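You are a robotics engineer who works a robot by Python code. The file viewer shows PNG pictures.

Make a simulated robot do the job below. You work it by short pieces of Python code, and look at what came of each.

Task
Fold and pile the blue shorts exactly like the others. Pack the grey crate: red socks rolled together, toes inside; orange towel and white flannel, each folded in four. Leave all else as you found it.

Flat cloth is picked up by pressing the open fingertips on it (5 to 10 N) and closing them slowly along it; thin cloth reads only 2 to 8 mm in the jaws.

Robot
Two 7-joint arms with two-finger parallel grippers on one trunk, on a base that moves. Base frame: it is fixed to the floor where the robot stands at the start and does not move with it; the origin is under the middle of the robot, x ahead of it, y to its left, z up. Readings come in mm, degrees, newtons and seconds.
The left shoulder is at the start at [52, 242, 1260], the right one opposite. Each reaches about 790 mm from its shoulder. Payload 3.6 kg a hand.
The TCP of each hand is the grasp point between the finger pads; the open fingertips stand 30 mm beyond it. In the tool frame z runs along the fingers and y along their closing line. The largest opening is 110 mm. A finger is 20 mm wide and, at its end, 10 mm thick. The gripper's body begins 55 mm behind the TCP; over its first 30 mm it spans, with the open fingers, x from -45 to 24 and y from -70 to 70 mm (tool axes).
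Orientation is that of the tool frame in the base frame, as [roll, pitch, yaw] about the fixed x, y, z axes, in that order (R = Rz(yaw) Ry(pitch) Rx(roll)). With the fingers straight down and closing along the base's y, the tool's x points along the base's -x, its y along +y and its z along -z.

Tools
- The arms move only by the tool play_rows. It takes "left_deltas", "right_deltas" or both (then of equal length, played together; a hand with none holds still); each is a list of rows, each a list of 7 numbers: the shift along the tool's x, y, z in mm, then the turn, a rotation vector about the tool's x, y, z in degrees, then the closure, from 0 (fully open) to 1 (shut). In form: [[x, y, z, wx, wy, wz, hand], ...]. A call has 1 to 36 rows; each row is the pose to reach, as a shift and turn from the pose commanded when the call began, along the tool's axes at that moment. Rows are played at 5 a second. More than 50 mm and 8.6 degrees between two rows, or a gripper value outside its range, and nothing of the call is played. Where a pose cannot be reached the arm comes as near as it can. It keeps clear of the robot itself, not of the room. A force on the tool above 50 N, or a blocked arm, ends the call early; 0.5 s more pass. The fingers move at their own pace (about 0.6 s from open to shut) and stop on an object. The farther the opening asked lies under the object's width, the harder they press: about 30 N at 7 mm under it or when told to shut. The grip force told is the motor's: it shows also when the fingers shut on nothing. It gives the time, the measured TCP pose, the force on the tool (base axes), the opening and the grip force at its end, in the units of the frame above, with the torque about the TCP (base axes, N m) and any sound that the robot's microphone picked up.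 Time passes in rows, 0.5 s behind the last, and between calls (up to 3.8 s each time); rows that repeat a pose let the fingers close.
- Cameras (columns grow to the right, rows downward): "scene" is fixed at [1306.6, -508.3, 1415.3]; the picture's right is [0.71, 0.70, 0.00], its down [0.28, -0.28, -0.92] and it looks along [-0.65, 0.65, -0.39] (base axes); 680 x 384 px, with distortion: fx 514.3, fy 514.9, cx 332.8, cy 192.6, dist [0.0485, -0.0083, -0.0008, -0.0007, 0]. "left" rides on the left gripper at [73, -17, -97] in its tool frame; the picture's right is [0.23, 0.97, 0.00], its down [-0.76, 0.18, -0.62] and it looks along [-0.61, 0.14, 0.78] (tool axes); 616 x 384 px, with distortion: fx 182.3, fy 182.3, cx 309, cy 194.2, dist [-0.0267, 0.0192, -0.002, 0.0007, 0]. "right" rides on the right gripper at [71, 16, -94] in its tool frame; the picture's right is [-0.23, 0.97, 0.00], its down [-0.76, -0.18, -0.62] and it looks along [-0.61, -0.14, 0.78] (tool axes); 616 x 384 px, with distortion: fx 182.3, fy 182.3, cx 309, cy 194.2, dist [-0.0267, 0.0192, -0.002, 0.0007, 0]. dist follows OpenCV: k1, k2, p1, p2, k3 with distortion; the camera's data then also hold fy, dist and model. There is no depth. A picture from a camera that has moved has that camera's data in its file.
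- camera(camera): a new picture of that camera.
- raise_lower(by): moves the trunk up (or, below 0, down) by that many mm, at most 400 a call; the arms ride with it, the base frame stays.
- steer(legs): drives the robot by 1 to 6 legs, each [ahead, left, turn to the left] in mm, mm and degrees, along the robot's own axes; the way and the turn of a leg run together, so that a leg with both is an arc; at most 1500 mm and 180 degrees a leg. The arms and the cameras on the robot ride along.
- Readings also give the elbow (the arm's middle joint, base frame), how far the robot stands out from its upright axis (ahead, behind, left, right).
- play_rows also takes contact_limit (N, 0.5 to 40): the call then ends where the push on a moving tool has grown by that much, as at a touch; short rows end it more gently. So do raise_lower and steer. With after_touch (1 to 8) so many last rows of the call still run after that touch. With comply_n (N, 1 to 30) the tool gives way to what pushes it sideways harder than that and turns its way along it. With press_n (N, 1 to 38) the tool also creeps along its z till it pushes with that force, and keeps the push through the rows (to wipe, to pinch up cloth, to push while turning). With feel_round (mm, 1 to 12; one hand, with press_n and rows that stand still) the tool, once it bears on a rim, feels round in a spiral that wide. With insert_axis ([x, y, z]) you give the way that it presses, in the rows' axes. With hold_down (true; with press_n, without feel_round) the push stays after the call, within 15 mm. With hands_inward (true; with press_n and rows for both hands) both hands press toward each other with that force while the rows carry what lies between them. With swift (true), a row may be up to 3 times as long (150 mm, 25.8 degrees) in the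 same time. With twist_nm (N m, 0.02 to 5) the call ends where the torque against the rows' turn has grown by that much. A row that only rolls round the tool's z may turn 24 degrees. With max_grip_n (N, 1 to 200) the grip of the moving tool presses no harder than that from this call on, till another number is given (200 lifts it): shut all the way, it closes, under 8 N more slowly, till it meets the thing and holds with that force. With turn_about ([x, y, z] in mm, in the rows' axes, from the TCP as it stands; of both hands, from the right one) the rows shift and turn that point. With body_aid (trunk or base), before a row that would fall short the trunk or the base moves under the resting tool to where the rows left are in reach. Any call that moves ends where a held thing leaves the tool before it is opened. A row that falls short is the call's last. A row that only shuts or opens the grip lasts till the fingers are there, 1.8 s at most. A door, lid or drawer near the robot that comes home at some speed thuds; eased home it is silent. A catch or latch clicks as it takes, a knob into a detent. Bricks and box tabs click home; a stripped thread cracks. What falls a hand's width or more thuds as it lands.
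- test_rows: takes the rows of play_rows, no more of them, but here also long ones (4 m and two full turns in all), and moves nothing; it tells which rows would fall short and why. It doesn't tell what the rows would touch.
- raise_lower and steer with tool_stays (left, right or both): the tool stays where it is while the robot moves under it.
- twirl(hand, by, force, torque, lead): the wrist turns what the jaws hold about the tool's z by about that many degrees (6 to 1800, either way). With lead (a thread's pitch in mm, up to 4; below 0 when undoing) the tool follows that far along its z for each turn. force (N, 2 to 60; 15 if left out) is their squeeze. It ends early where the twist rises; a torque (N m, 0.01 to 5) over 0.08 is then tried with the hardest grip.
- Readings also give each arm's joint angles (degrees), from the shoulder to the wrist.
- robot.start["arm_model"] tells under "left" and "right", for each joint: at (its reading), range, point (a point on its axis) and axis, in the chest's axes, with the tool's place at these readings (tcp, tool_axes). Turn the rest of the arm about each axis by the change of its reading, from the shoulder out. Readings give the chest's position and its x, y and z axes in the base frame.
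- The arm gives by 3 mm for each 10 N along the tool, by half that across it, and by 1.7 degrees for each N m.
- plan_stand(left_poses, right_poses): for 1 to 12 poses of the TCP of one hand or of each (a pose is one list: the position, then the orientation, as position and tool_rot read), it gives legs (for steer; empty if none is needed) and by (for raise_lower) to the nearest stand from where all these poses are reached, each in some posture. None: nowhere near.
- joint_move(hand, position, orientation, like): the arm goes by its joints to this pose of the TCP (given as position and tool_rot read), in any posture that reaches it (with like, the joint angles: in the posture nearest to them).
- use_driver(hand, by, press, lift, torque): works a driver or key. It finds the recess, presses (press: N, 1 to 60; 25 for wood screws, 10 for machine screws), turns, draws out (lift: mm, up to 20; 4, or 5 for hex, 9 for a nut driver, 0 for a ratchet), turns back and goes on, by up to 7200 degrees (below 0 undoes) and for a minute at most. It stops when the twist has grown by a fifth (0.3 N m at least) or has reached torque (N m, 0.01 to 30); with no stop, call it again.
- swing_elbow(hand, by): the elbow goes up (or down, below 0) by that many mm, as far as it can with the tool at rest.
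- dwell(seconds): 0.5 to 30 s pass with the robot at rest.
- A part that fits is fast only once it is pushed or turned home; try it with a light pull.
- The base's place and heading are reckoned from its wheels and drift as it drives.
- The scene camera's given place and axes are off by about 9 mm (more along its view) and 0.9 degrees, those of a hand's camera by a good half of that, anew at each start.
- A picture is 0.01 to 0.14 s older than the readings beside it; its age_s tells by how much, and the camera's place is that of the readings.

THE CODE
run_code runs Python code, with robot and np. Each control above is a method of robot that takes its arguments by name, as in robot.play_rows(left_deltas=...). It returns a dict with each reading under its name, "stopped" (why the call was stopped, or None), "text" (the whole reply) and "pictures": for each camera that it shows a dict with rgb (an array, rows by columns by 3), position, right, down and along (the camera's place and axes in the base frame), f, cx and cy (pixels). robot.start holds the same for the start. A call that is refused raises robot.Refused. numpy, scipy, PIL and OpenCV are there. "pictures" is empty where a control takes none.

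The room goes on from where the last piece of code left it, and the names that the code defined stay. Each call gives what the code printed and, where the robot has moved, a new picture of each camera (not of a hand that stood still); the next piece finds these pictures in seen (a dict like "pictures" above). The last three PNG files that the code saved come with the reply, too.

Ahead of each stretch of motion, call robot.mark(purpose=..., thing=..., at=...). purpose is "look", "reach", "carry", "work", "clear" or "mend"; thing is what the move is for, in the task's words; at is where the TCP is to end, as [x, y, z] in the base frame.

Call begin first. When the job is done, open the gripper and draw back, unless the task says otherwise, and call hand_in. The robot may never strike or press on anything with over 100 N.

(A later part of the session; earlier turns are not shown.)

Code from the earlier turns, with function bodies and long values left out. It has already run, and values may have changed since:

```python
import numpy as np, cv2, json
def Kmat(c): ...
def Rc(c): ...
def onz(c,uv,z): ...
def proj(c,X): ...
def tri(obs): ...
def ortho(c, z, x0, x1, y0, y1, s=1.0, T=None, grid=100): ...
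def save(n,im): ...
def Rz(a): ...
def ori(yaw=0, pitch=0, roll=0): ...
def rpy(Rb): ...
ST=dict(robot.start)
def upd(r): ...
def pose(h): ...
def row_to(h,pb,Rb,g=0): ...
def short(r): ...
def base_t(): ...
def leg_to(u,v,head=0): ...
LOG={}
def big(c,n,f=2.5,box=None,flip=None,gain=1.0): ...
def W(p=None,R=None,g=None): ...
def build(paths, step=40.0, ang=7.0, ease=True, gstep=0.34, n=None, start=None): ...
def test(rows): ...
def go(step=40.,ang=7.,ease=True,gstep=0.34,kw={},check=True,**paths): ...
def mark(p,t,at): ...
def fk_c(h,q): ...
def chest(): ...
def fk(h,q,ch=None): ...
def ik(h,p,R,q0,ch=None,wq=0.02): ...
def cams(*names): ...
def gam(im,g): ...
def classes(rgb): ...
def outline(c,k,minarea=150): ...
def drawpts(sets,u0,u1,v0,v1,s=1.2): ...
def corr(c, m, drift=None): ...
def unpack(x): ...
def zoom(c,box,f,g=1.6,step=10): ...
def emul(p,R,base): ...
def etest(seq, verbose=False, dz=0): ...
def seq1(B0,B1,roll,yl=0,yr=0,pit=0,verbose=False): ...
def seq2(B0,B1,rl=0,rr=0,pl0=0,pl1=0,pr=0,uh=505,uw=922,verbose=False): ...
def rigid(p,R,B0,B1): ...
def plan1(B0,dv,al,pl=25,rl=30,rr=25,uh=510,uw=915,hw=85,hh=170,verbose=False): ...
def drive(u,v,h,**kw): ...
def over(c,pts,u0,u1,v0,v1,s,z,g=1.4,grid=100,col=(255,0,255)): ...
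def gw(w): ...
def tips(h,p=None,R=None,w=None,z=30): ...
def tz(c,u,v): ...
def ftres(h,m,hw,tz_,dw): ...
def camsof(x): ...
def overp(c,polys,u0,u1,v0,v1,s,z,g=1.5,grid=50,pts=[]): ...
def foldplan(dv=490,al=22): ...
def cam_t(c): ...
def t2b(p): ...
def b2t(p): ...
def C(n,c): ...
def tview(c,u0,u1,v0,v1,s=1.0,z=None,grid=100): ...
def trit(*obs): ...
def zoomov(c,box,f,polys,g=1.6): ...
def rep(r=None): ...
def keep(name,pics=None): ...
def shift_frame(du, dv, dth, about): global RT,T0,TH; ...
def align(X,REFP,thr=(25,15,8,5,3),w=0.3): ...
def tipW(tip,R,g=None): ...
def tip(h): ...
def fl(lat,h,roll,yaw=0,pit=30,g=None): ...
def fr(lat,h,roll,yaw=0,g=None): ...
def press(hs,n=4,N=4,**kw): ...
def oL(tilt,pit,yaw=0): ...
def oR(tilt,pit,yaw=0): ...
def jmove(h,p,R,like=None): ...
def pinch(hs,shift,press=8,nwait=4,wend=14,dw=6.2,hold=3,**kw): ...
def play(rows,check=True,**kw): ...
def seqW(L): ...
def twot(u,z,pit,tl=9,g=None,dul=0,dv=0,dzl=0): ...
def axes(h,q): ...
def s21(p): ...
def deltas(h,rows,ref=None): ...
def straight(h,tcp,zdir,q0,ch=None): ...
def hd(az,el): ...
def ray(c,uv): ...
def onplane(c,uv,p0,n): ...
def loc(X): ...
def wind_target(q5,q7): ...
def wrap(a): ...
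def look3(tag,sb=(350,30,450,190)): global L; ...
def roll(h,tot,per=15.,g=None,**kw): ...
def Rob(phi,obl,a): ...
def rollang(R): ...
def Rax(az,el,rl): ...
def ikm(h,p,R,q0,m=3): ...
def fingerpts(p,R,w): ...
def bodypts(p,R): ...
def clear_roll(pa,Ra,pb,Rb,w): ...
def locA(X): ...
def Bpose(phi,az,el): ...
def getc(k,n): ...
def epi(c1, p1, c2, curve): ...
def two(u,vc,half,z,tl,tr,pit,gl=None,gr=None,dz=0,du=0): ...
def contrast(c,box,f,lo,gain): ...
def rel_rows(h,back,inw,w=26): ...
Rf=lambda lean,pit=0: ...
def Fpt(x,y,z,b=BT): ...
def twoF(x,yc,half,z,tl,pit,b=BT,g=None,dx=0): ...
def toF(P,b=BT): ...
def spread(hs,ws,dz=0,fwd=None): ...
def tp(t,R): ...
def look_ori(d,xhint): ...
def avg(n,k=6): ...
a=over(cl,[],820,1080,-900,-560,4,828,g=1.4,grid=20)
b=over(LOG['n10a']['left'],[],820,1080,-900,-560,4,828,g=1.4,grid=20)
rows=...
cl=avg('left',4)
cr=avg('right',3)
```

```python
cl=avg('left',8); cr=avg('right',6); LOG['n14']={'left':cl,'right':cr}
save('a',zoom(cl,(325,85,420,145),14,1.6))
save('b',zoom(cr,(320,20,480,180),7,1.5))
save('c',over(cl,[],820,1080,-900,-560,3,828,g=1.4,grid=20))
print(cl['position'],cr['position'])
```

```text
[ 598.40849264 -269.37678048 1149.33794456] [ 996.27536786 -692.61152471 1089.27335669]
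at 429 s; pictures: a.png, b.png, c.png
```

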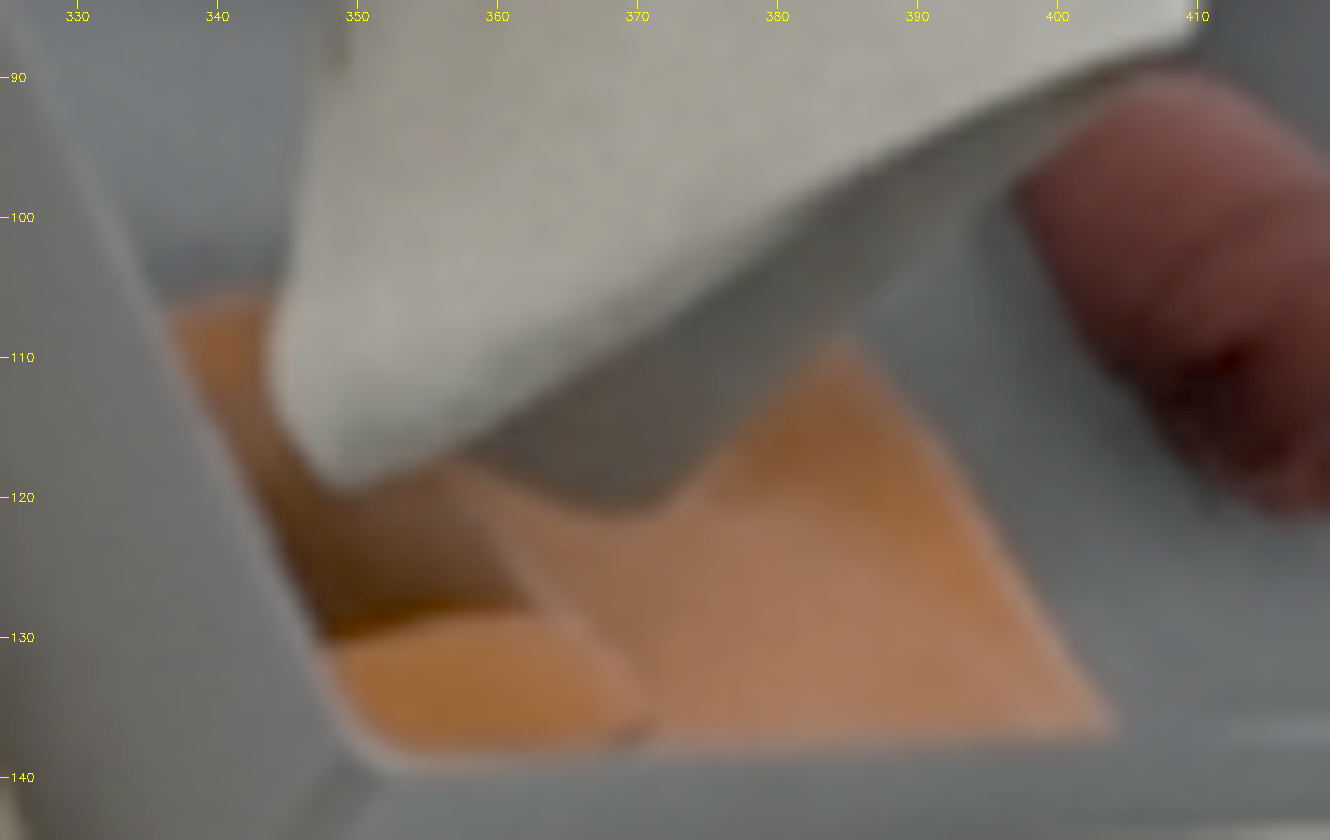

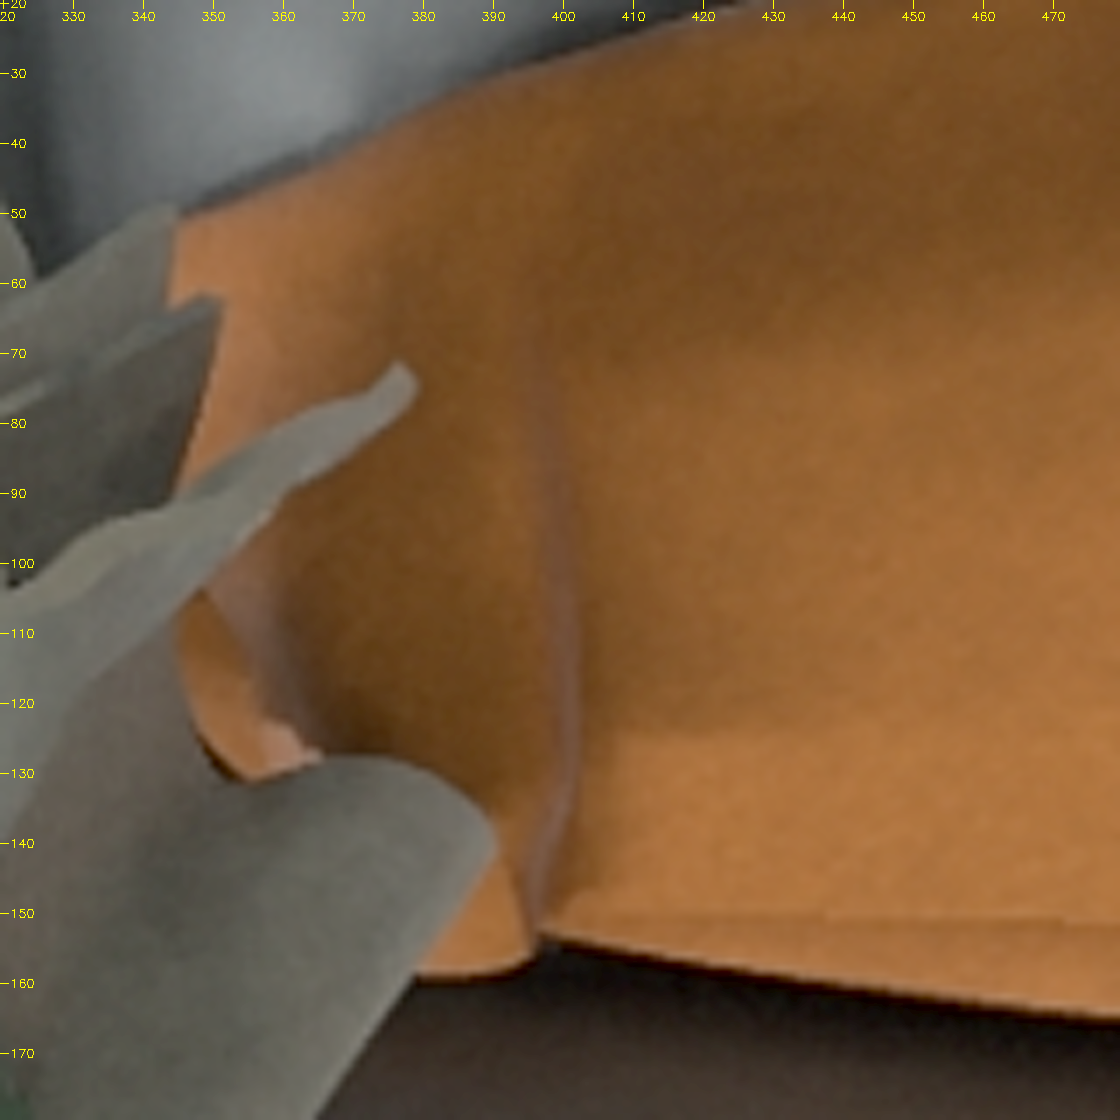

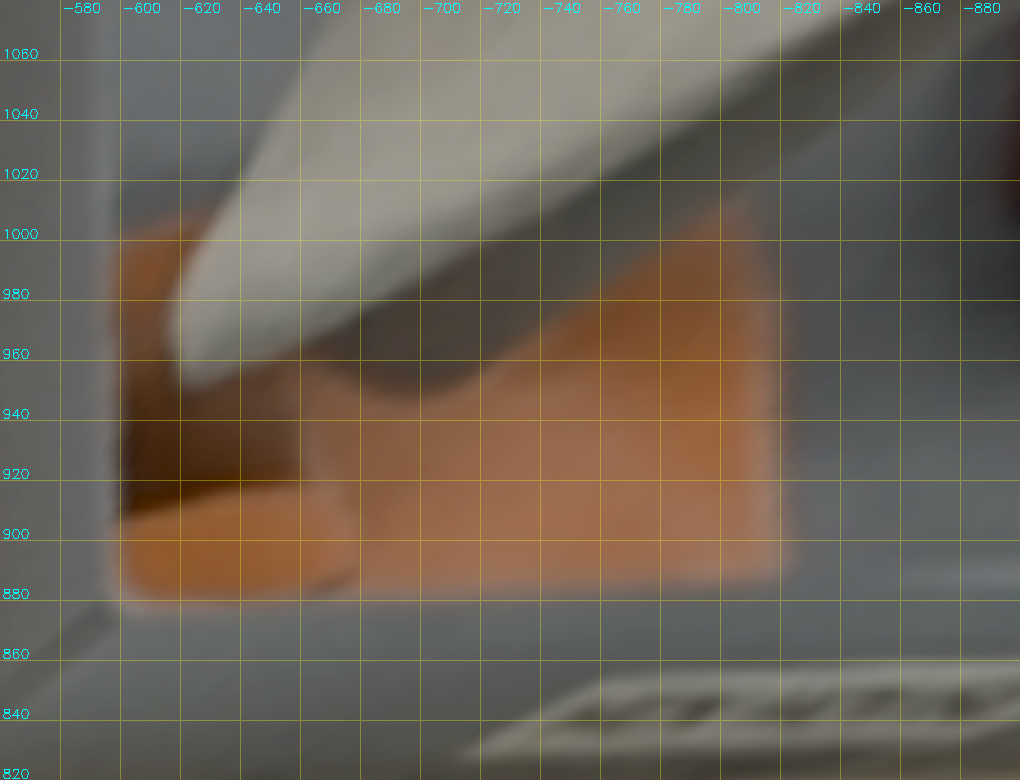

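```python
print(ST['trunk travel left (down, up)'],ST['chest position'],ST['chest axes'],ST['stands out'])
print(test({'right':[(tp((1062,-680,828),Rf(45)),Rf(45),1.0)]}))
seq=[((915,-800,1010),10),((915,-1000,1010),-10),((915,-1070,965),-15),((915,-1000,940),-28),((915,-920,905),-40),((915,-860,860),-45),((915,-815,828),-45)]
print(etest([(base_t(),{'right':(tp(t,Rf(l)),Rf(l))}) for t,l in seq],verbose=True))
print(list(LOG))
c=LOG['n10a']['left']
save('a',np.hstack([over(c,[],780,1200,-1080,-740,2,z,g=1.4,grid=20) for z in (812,840)]))
c=LOG['n8']['right']
save('b',np.hstack([over(c,[],780,1200,-1080,-740,2,z,g=1.4,grid=20) for z in (812,840)]))
```

```text
[-377.0, 386.0] [483.6, -448.6, 1263.6] [[0.574, 0.8141, -0.0879], [-0.8173, 0.5763, 0.0], [0.0507, 0.0719, 0.9961]] [640.0, 310.0, 520.0, 520.0]
right hand would fall short: row 1 (row 1: the arm is stretched; short by 134.0 mm and 4.0 degrees; the last pose is in reach with the trunk moved by -200.0 mm; with body_aid the robot looks for a place from which the rows are in reach)
every row is in reach
['start', 'a1', 'a2', 'a3', 'a4', 'a5', 'a6', 'a7', 'a8', 'a9', 'a10', 'a11', 'a12', 'a13', 'a14', 'a15', 'a16', 'a17', 'a18', 'a19', 'a20', 'a21', 'a22', 'a23', 'a24', 'a25', 'a26', 'a27', 'a28', 'a29', 'a30', 'a31', 'a32', 'a33', 'a33b', 'a34', 'a35', 'a36', 'a37', 'a38', 'ctxN0', 'sockLift', 'sockIn', 'sockA', 'sockA2', 'wind1', 'wind2', 'wind3', 'wind4', 'wind5', 'clampPre', 'clamp', 'wd1', 'wd2', 'wd3', 'wd4', 'carryS', 'towel0', 'crate0', 'crate1', 'crate2', 'crate3', 's', 'towel1', 'towel2', 'towel3', 'towel4', 'towel5', 'towel6', 'towel7', 'towel8', 'towel9', 'towel10', 'towel11', 'towel12', 'towel13', 'towel14', 'towel15', 'towel16', 'towel17', 'towel18', 'fl0', 'fl1', 'fl2', 'fl3', 'fl4', 'fl5', 'fl6', 'fl7',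 'fl8', 'fl9', 'fl10', 'fl11', 'fix0', 'fix1', 'fix2', 'fix3', 'n0', 'n1', 'n2', 'n3', 'n4', 'n5', 'n6', 'n7', 'n8', 'n9', 'n10', 'n10a', 'n11', 'n12', 'n13', 'n14']
at 429 s; pictures: scene, a.png, b.png
```

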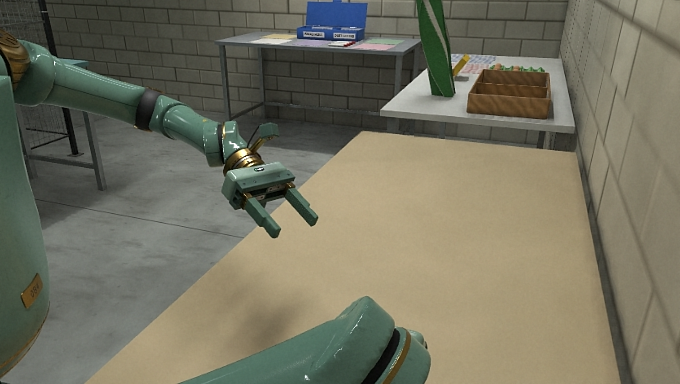

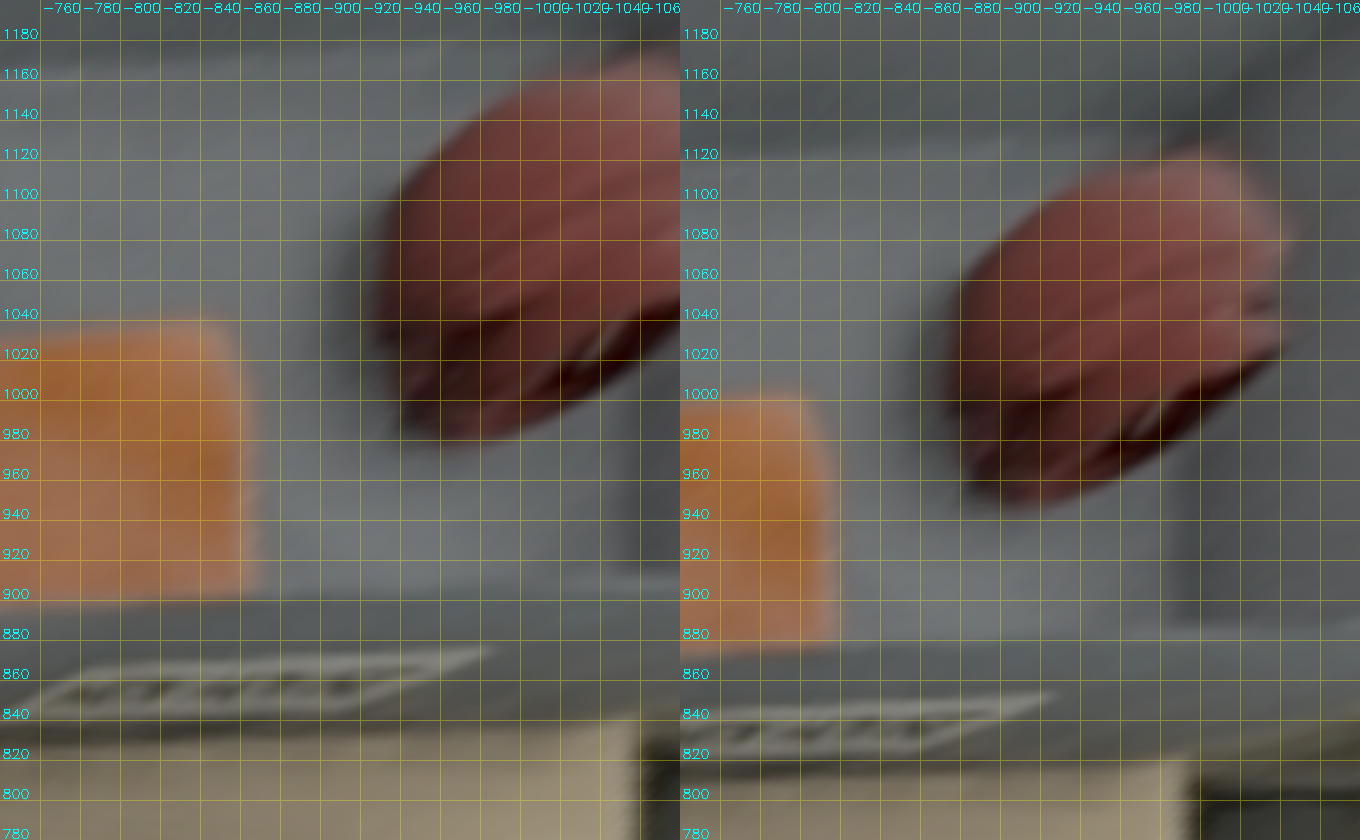

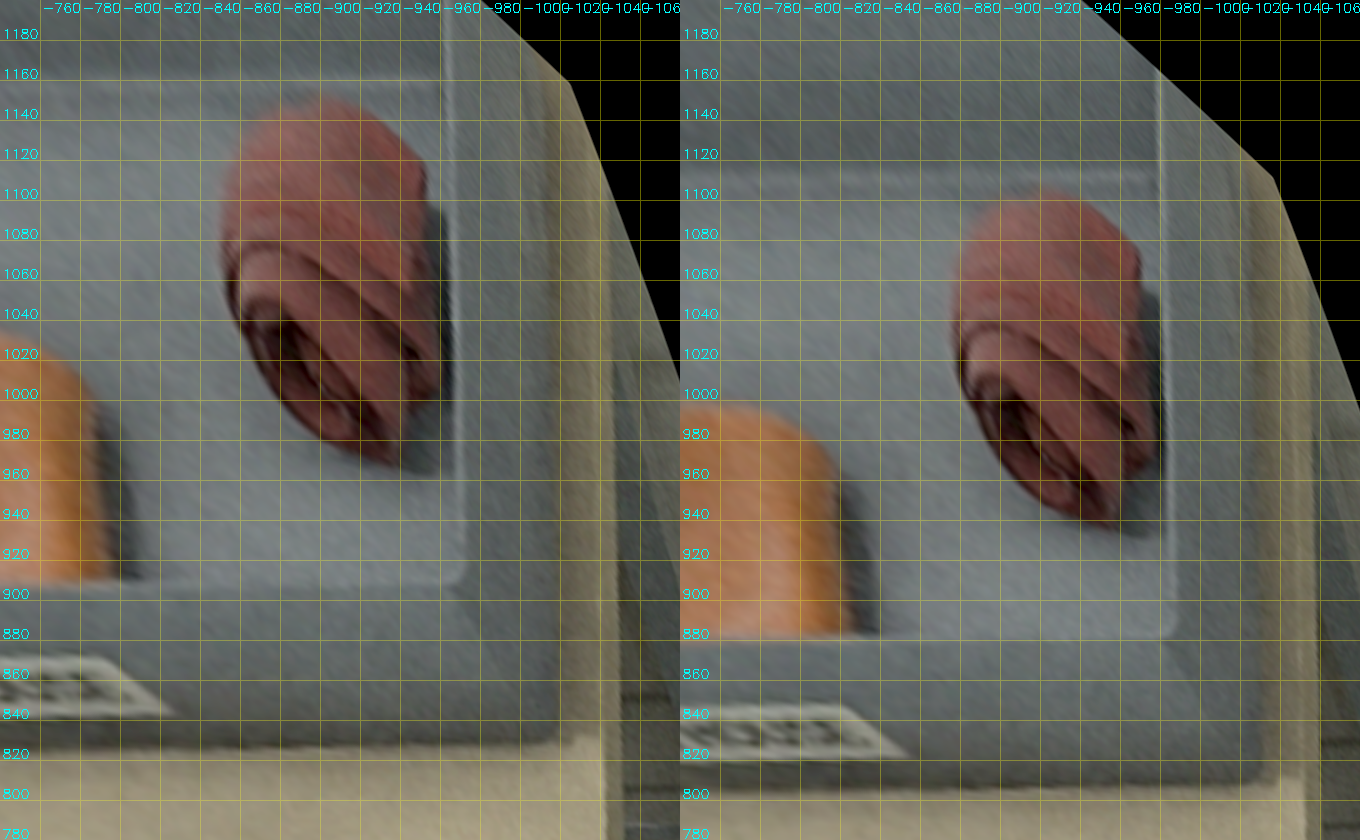

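```python
print(trit((cl,(370,121)),(cr,(386,137))))
mark('look','orange towel',tp((900,-490,1005),Rf(32)))
r=go(step=30,right=[tipW((900,-490,1005),Rf(32))])
cl=avg('left',6); cr=avg('right',6); LOG['n15']={'left':cl,'right':cr}
save('a',zoom(cr,(370,0,616,200),6,1.4))
save('b',over(cr,[],800,1030,-760,-490,5,825,g=1.4,grid=20))
save('c',zoom(cl,(325,85,420,145),12,1.6))
print(cr['position'])
```

```text
(array([ 892.4, -622.6,  884.5]), [[-2.4, -1.4], [3.8, 4.8]])
[ 978.5059525  -582.48264078 1105.27783568]
at 432 s; pictures: scene, right, a.png, b.png, c.png
```

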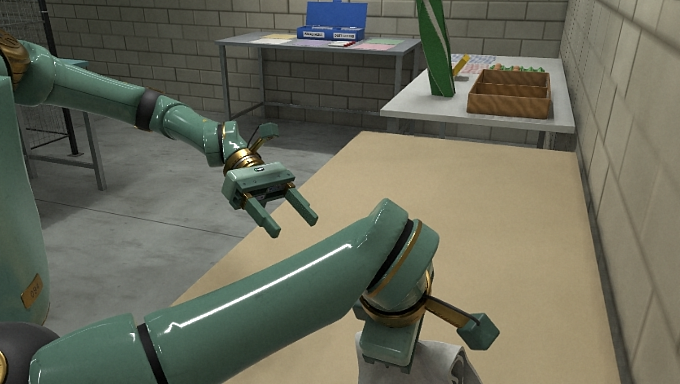

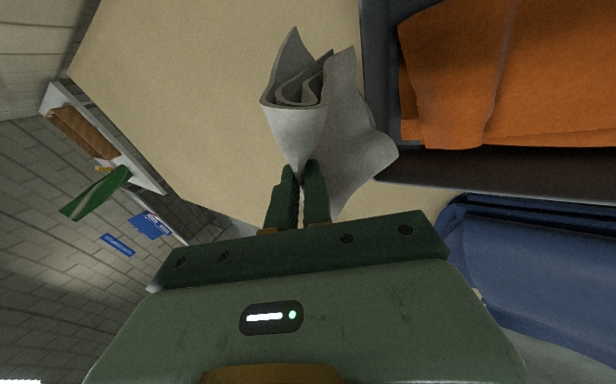

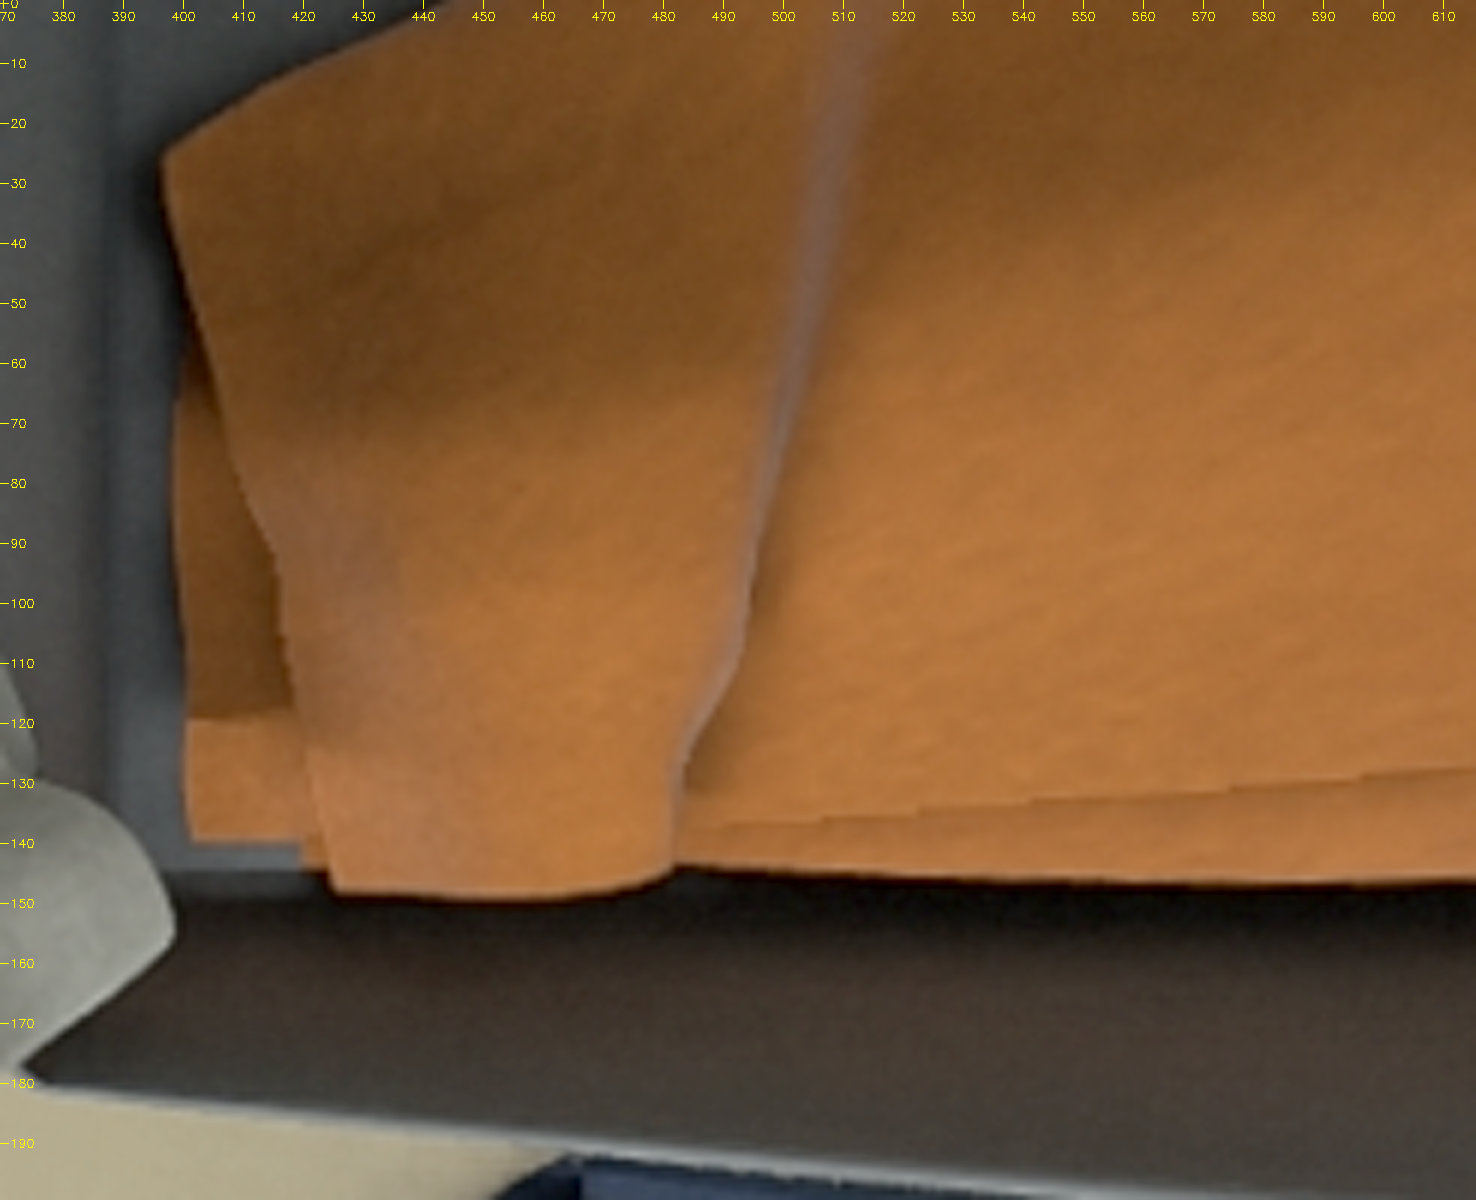

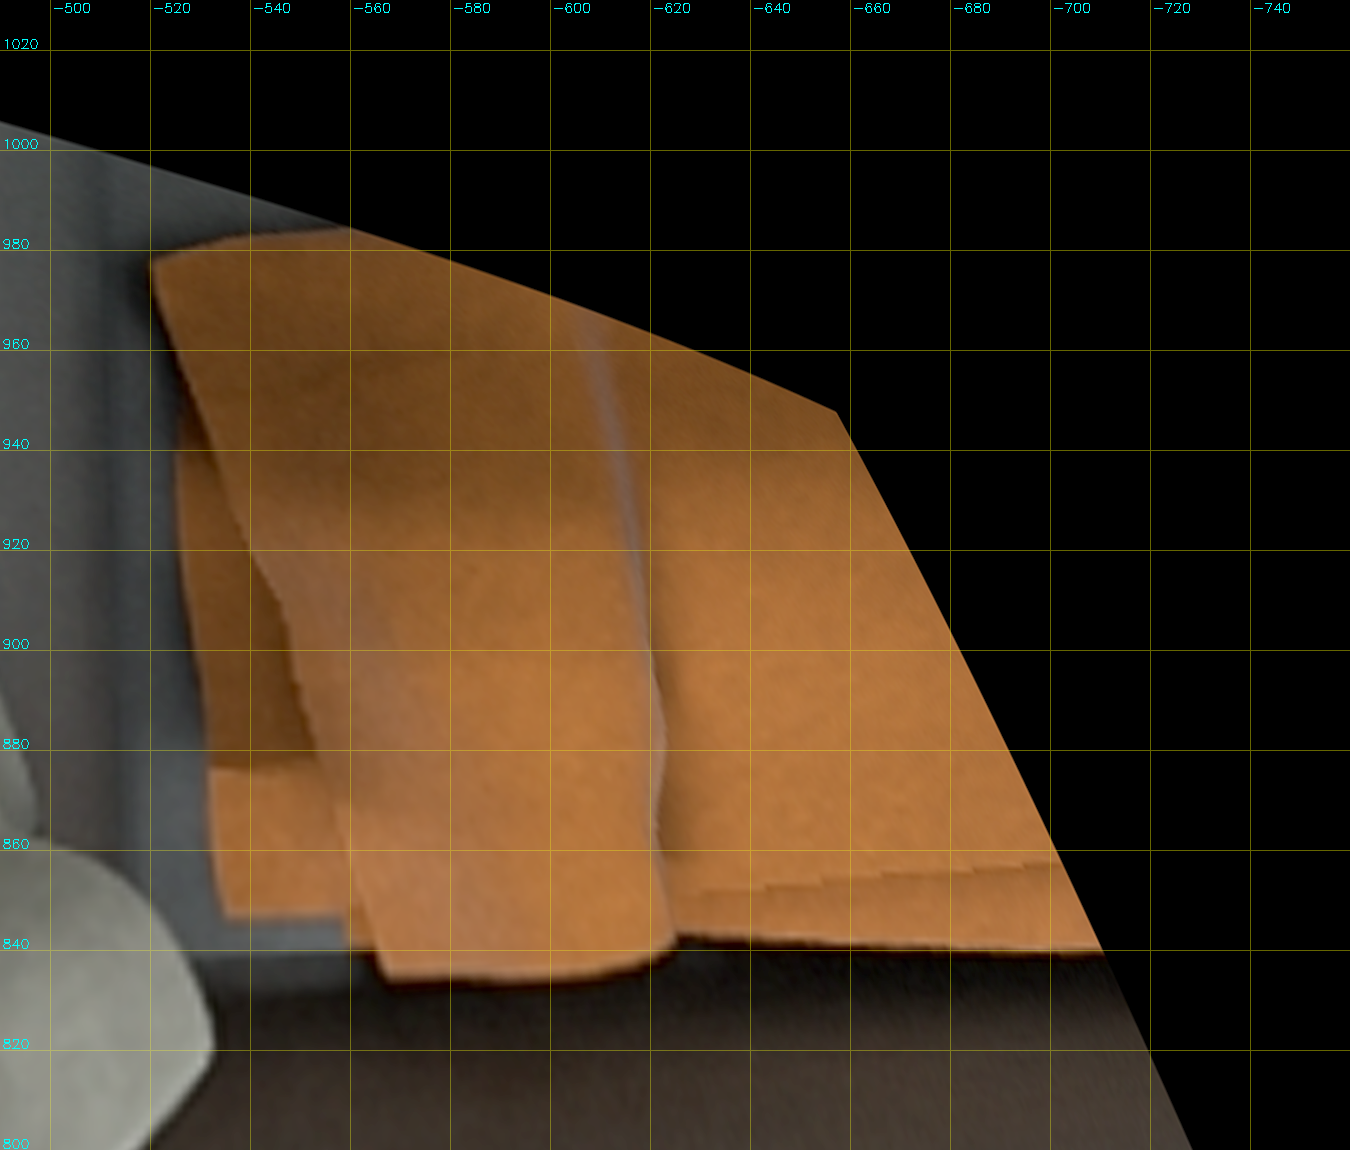

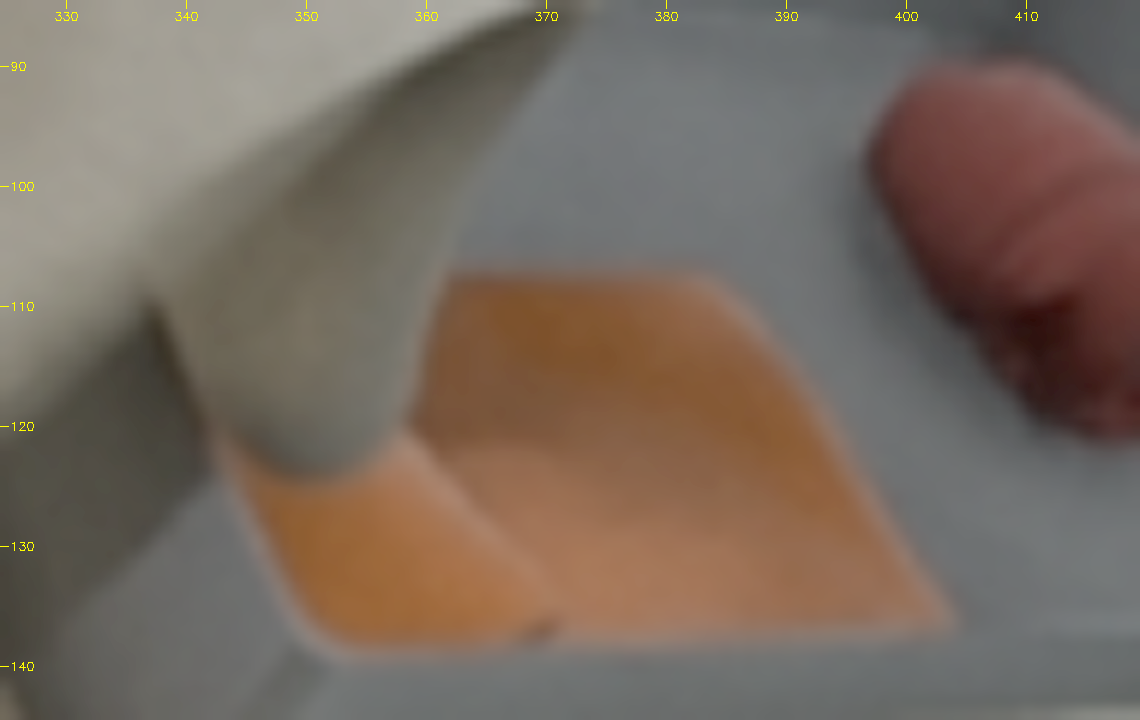

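```python
mark('carry','white flannel',tp((917,-622,958),Rf(55)))
r=go(step=28,right=[tipW((910,-555,1008),Rf(42)),tipW((916,-605,982),Rf(51)),tipW((917,-622,958),Rf(55))])
cl=avg('left',6); cr=avg('right',4); LOG['n16']={'left':cl,'right':cr}
save('a',np.hstack([zoom(cl,(320,40,440,150),7,1.5),zoom(cr,(230,0,450,193),4,1.3)[:770]]))
print(tip('right'))
```

```text
[ 916.97925657 -622.56505093  958.2356238 ]
at 435 s; pictures: scene, right, a.png
```

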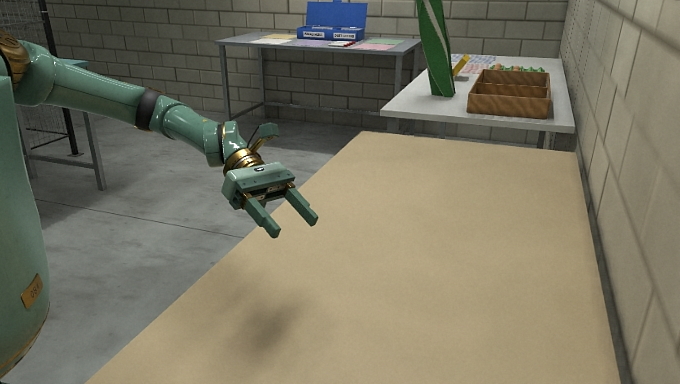

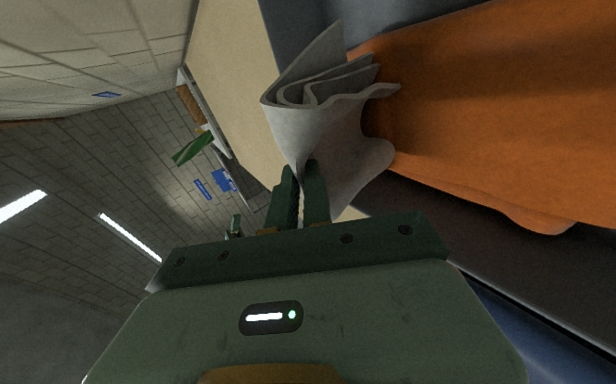

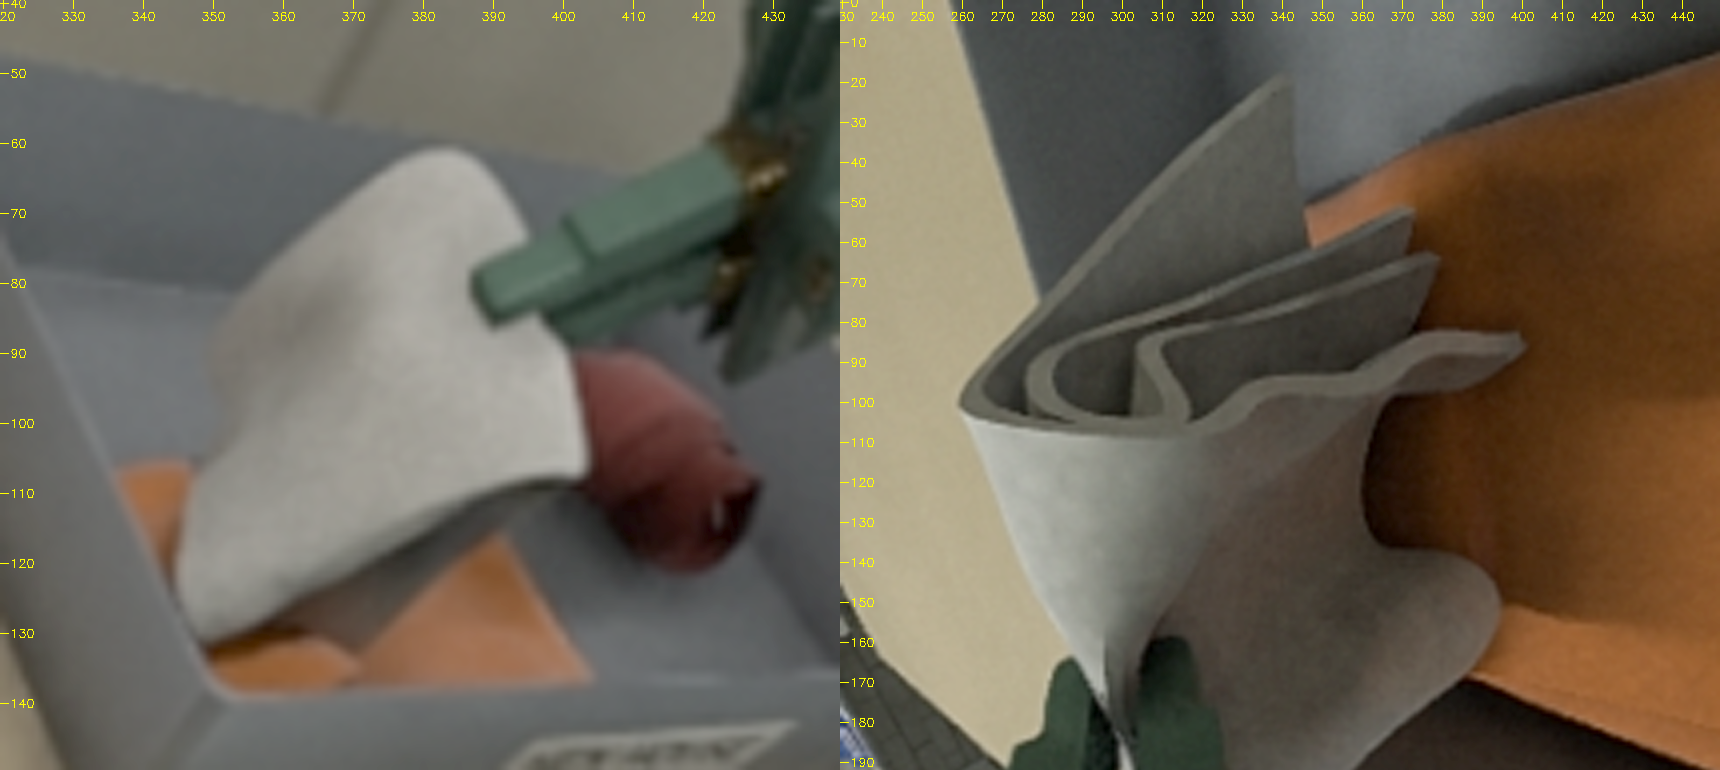

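```python
print(trit((cl,(369,134)),(cr,(393,152))))
for px in [(393,152),(400,85),(378,65),(372,52),(341,19),(360,120)]:
    print(px,[onz(cr,px,z).round(0) for z in (835,850,870)])
print([onplane(cl,np.array([(348,131)],float),np.array([u,0,0.]),np.array([1.,0,0]))[0].round(0) for u in (850,865,880)])
print(trit((cl,(350,90)),(cr,(341,19))))
```

```text
(array([ 881.6, -638.7,  850.9]), [[-2.6, -1.8], [3.8, 6.9]])
(393, 152) [array([ 878., -623.,  835.]), array([ 888., -633.,  850.]), array([ 901., -647.,  870.])]
(400, 85) [array([ 950., -627.,  835.]), array([ 954., -637.,  850.]), array([ 959., -650.,  870.])]
(378, 65) [array([ 969., -601.,  835.]), array([ 971., -614.,  850.]), array([ 974., -630.,  870.])]
(372, 52) [array([ 980., -594.,  835.]), array([ 981., -607.,  850.]), array([ 983., -624.,  870.])]
(341, 19) [array([1013., -555.,  835.]), array([1012., -571.,  850.]), array([1009., -593.,  870.])]
(360, 120) [array([ 912., -573.,  835.]), array([ 918., -587.,  850.]), array([ 928., -607.,  870.])]
[array([ 850., -541.,  887.]), array([ 865., -557.,  871.]), array([ 880., -573.,  855.])]
(array([1004.8, -613.7,  886. ]), [[-0.4, -1.4], [3.9, 3.8]])
at 435 s; pictures: none, as the robot has not moved
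```

```python
R=Rf(55)
mark('carry','white flannel',tp((917,-768,853),R))
r=go(step=16,right=[tipW((917,-641,934),R),tipW((917,-685,929),R),tipW((917,-722,911),R),tipW((917,-748,882),R)])
cl=avg('left',6); cr=avg('right',4); LOG['n17']={'left':cl,'right':cr}
save('a',np.hstack([zoom(cl,(320,40,440,150),7,1.5),zoom(cr,(200,0,420,193),4,1.3)[:770]]))
print(tip('right'))
```

```text
[ 916.92101509 -748.77736102  882.04986871]
at 437 s; pictures: scene, right, a.png
```

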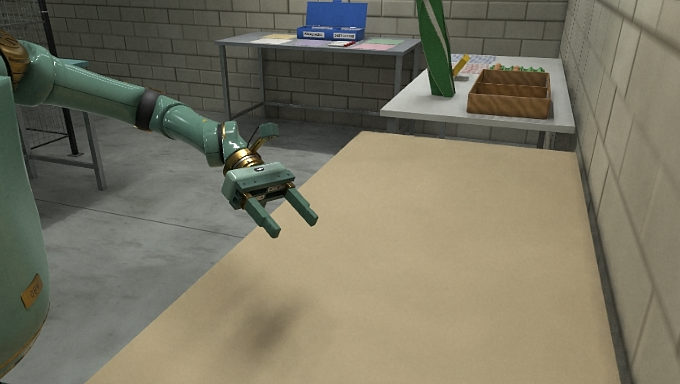

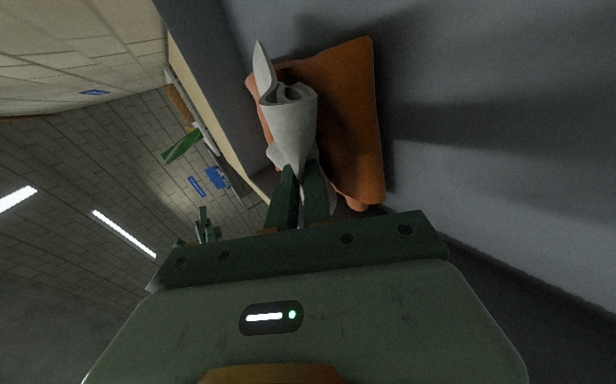

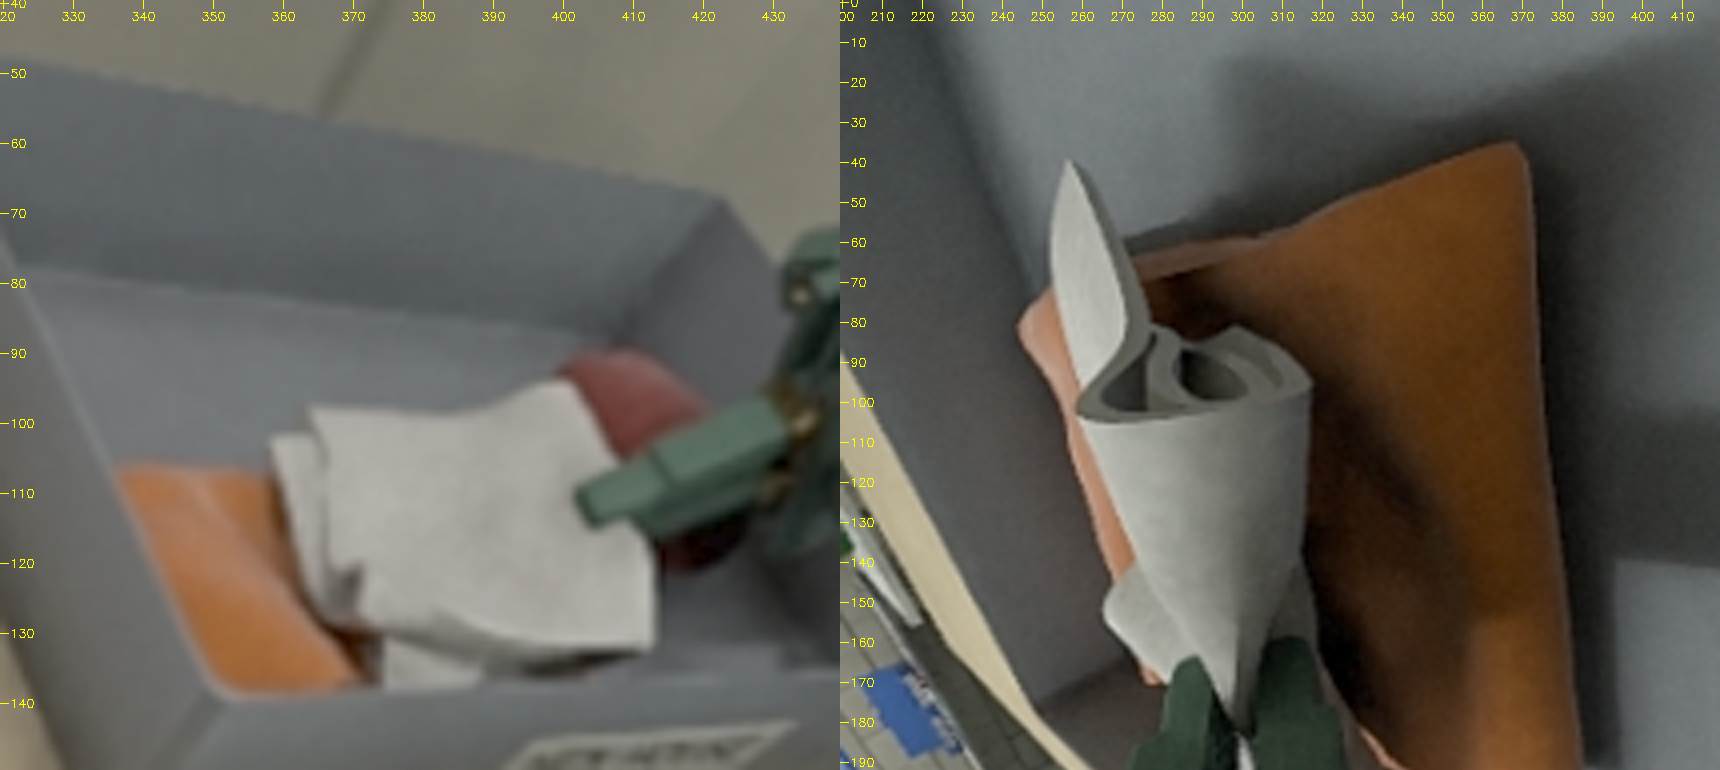

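```python
cr=avg('right',8)
save('a',np.hstack([zoom(cr,(245,55,335,125),9,1.9),zoom(LOG['n11']['right'],(235,55,325,125),9,1.9)]))
print(cr['position'])
for px in [(317,95),(298,82),(291,85),(278,80)]: print(px,[onz(cr,px,z).round(0) for z in (832,845,860)])
```

```text
[ 995.67446239 -872.56122311  938.34977457]
(317, 95) [array([ 962., -719.,  832.]), array([ 966., -737.,  845.]), array([ 971., -759.,  860.])]
(298, 82) [array([ 974., -690.,  832.]), array([ 976., -713.,  845.]), array([ 980., -738.,  860.])]
(291, 85) [array([ 971., -674.,  832.]), array([ 974., -699.,  845.]), array([ 978., -727.,  860.])]
(278, 80) [array([ 977., -647.,  832.]), array([ 979., -674.,  845.]), array([ 982., -706.,  860.])]
at 437 s; pictures: a.png
```

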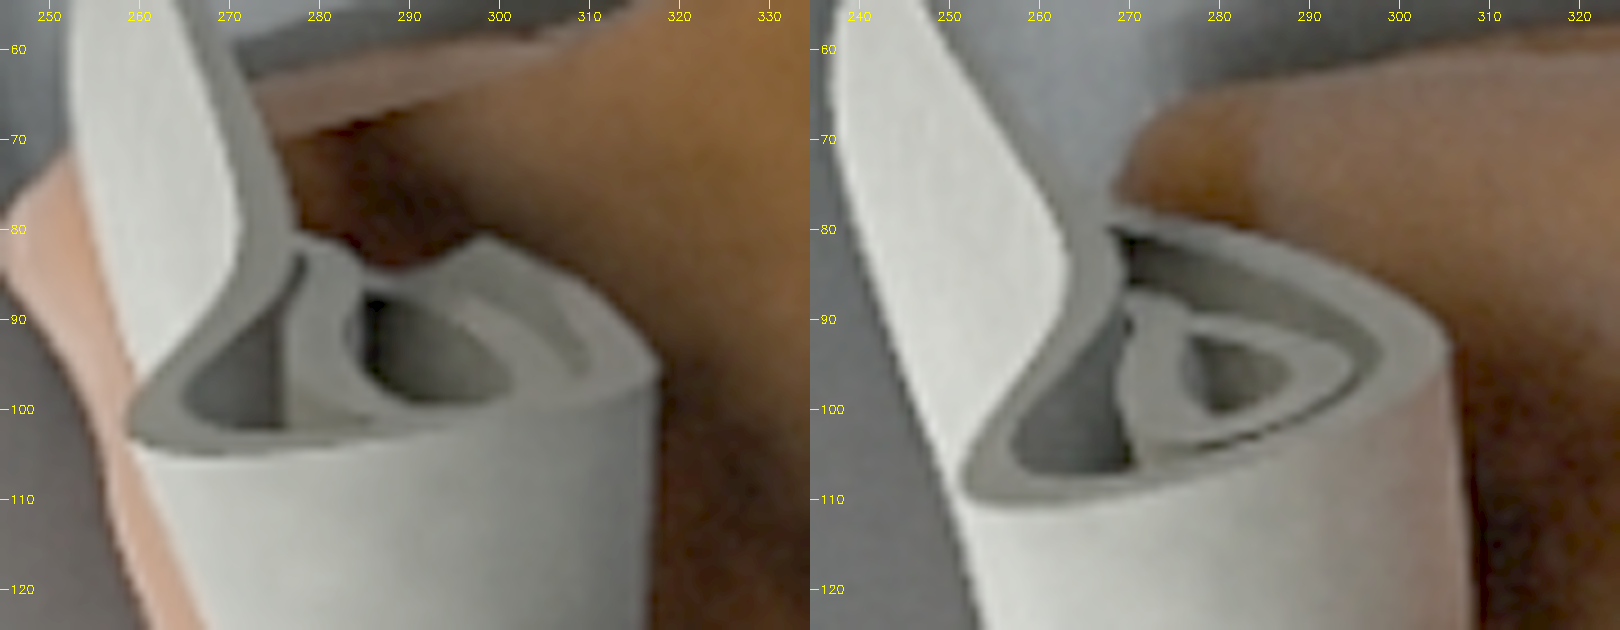

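```python
R=Rf(55)
r=go(step=12,right=[tipW((917,-778,877),R)])
cl=avg('left',6); cr=avg('right',6); LOG['n18']={'left':cl,'right':cr}
save('a',np.hstack([zoom(cl,(320,40,440,150),7,1.5),zoom(cr,(225,35,365,145),7,1.8)]))
print(tip('right'))
```

```text
[ 917.27034709 -777.18280756  877.14984244]
at 439 s; pictures: scene, right, a.png
```

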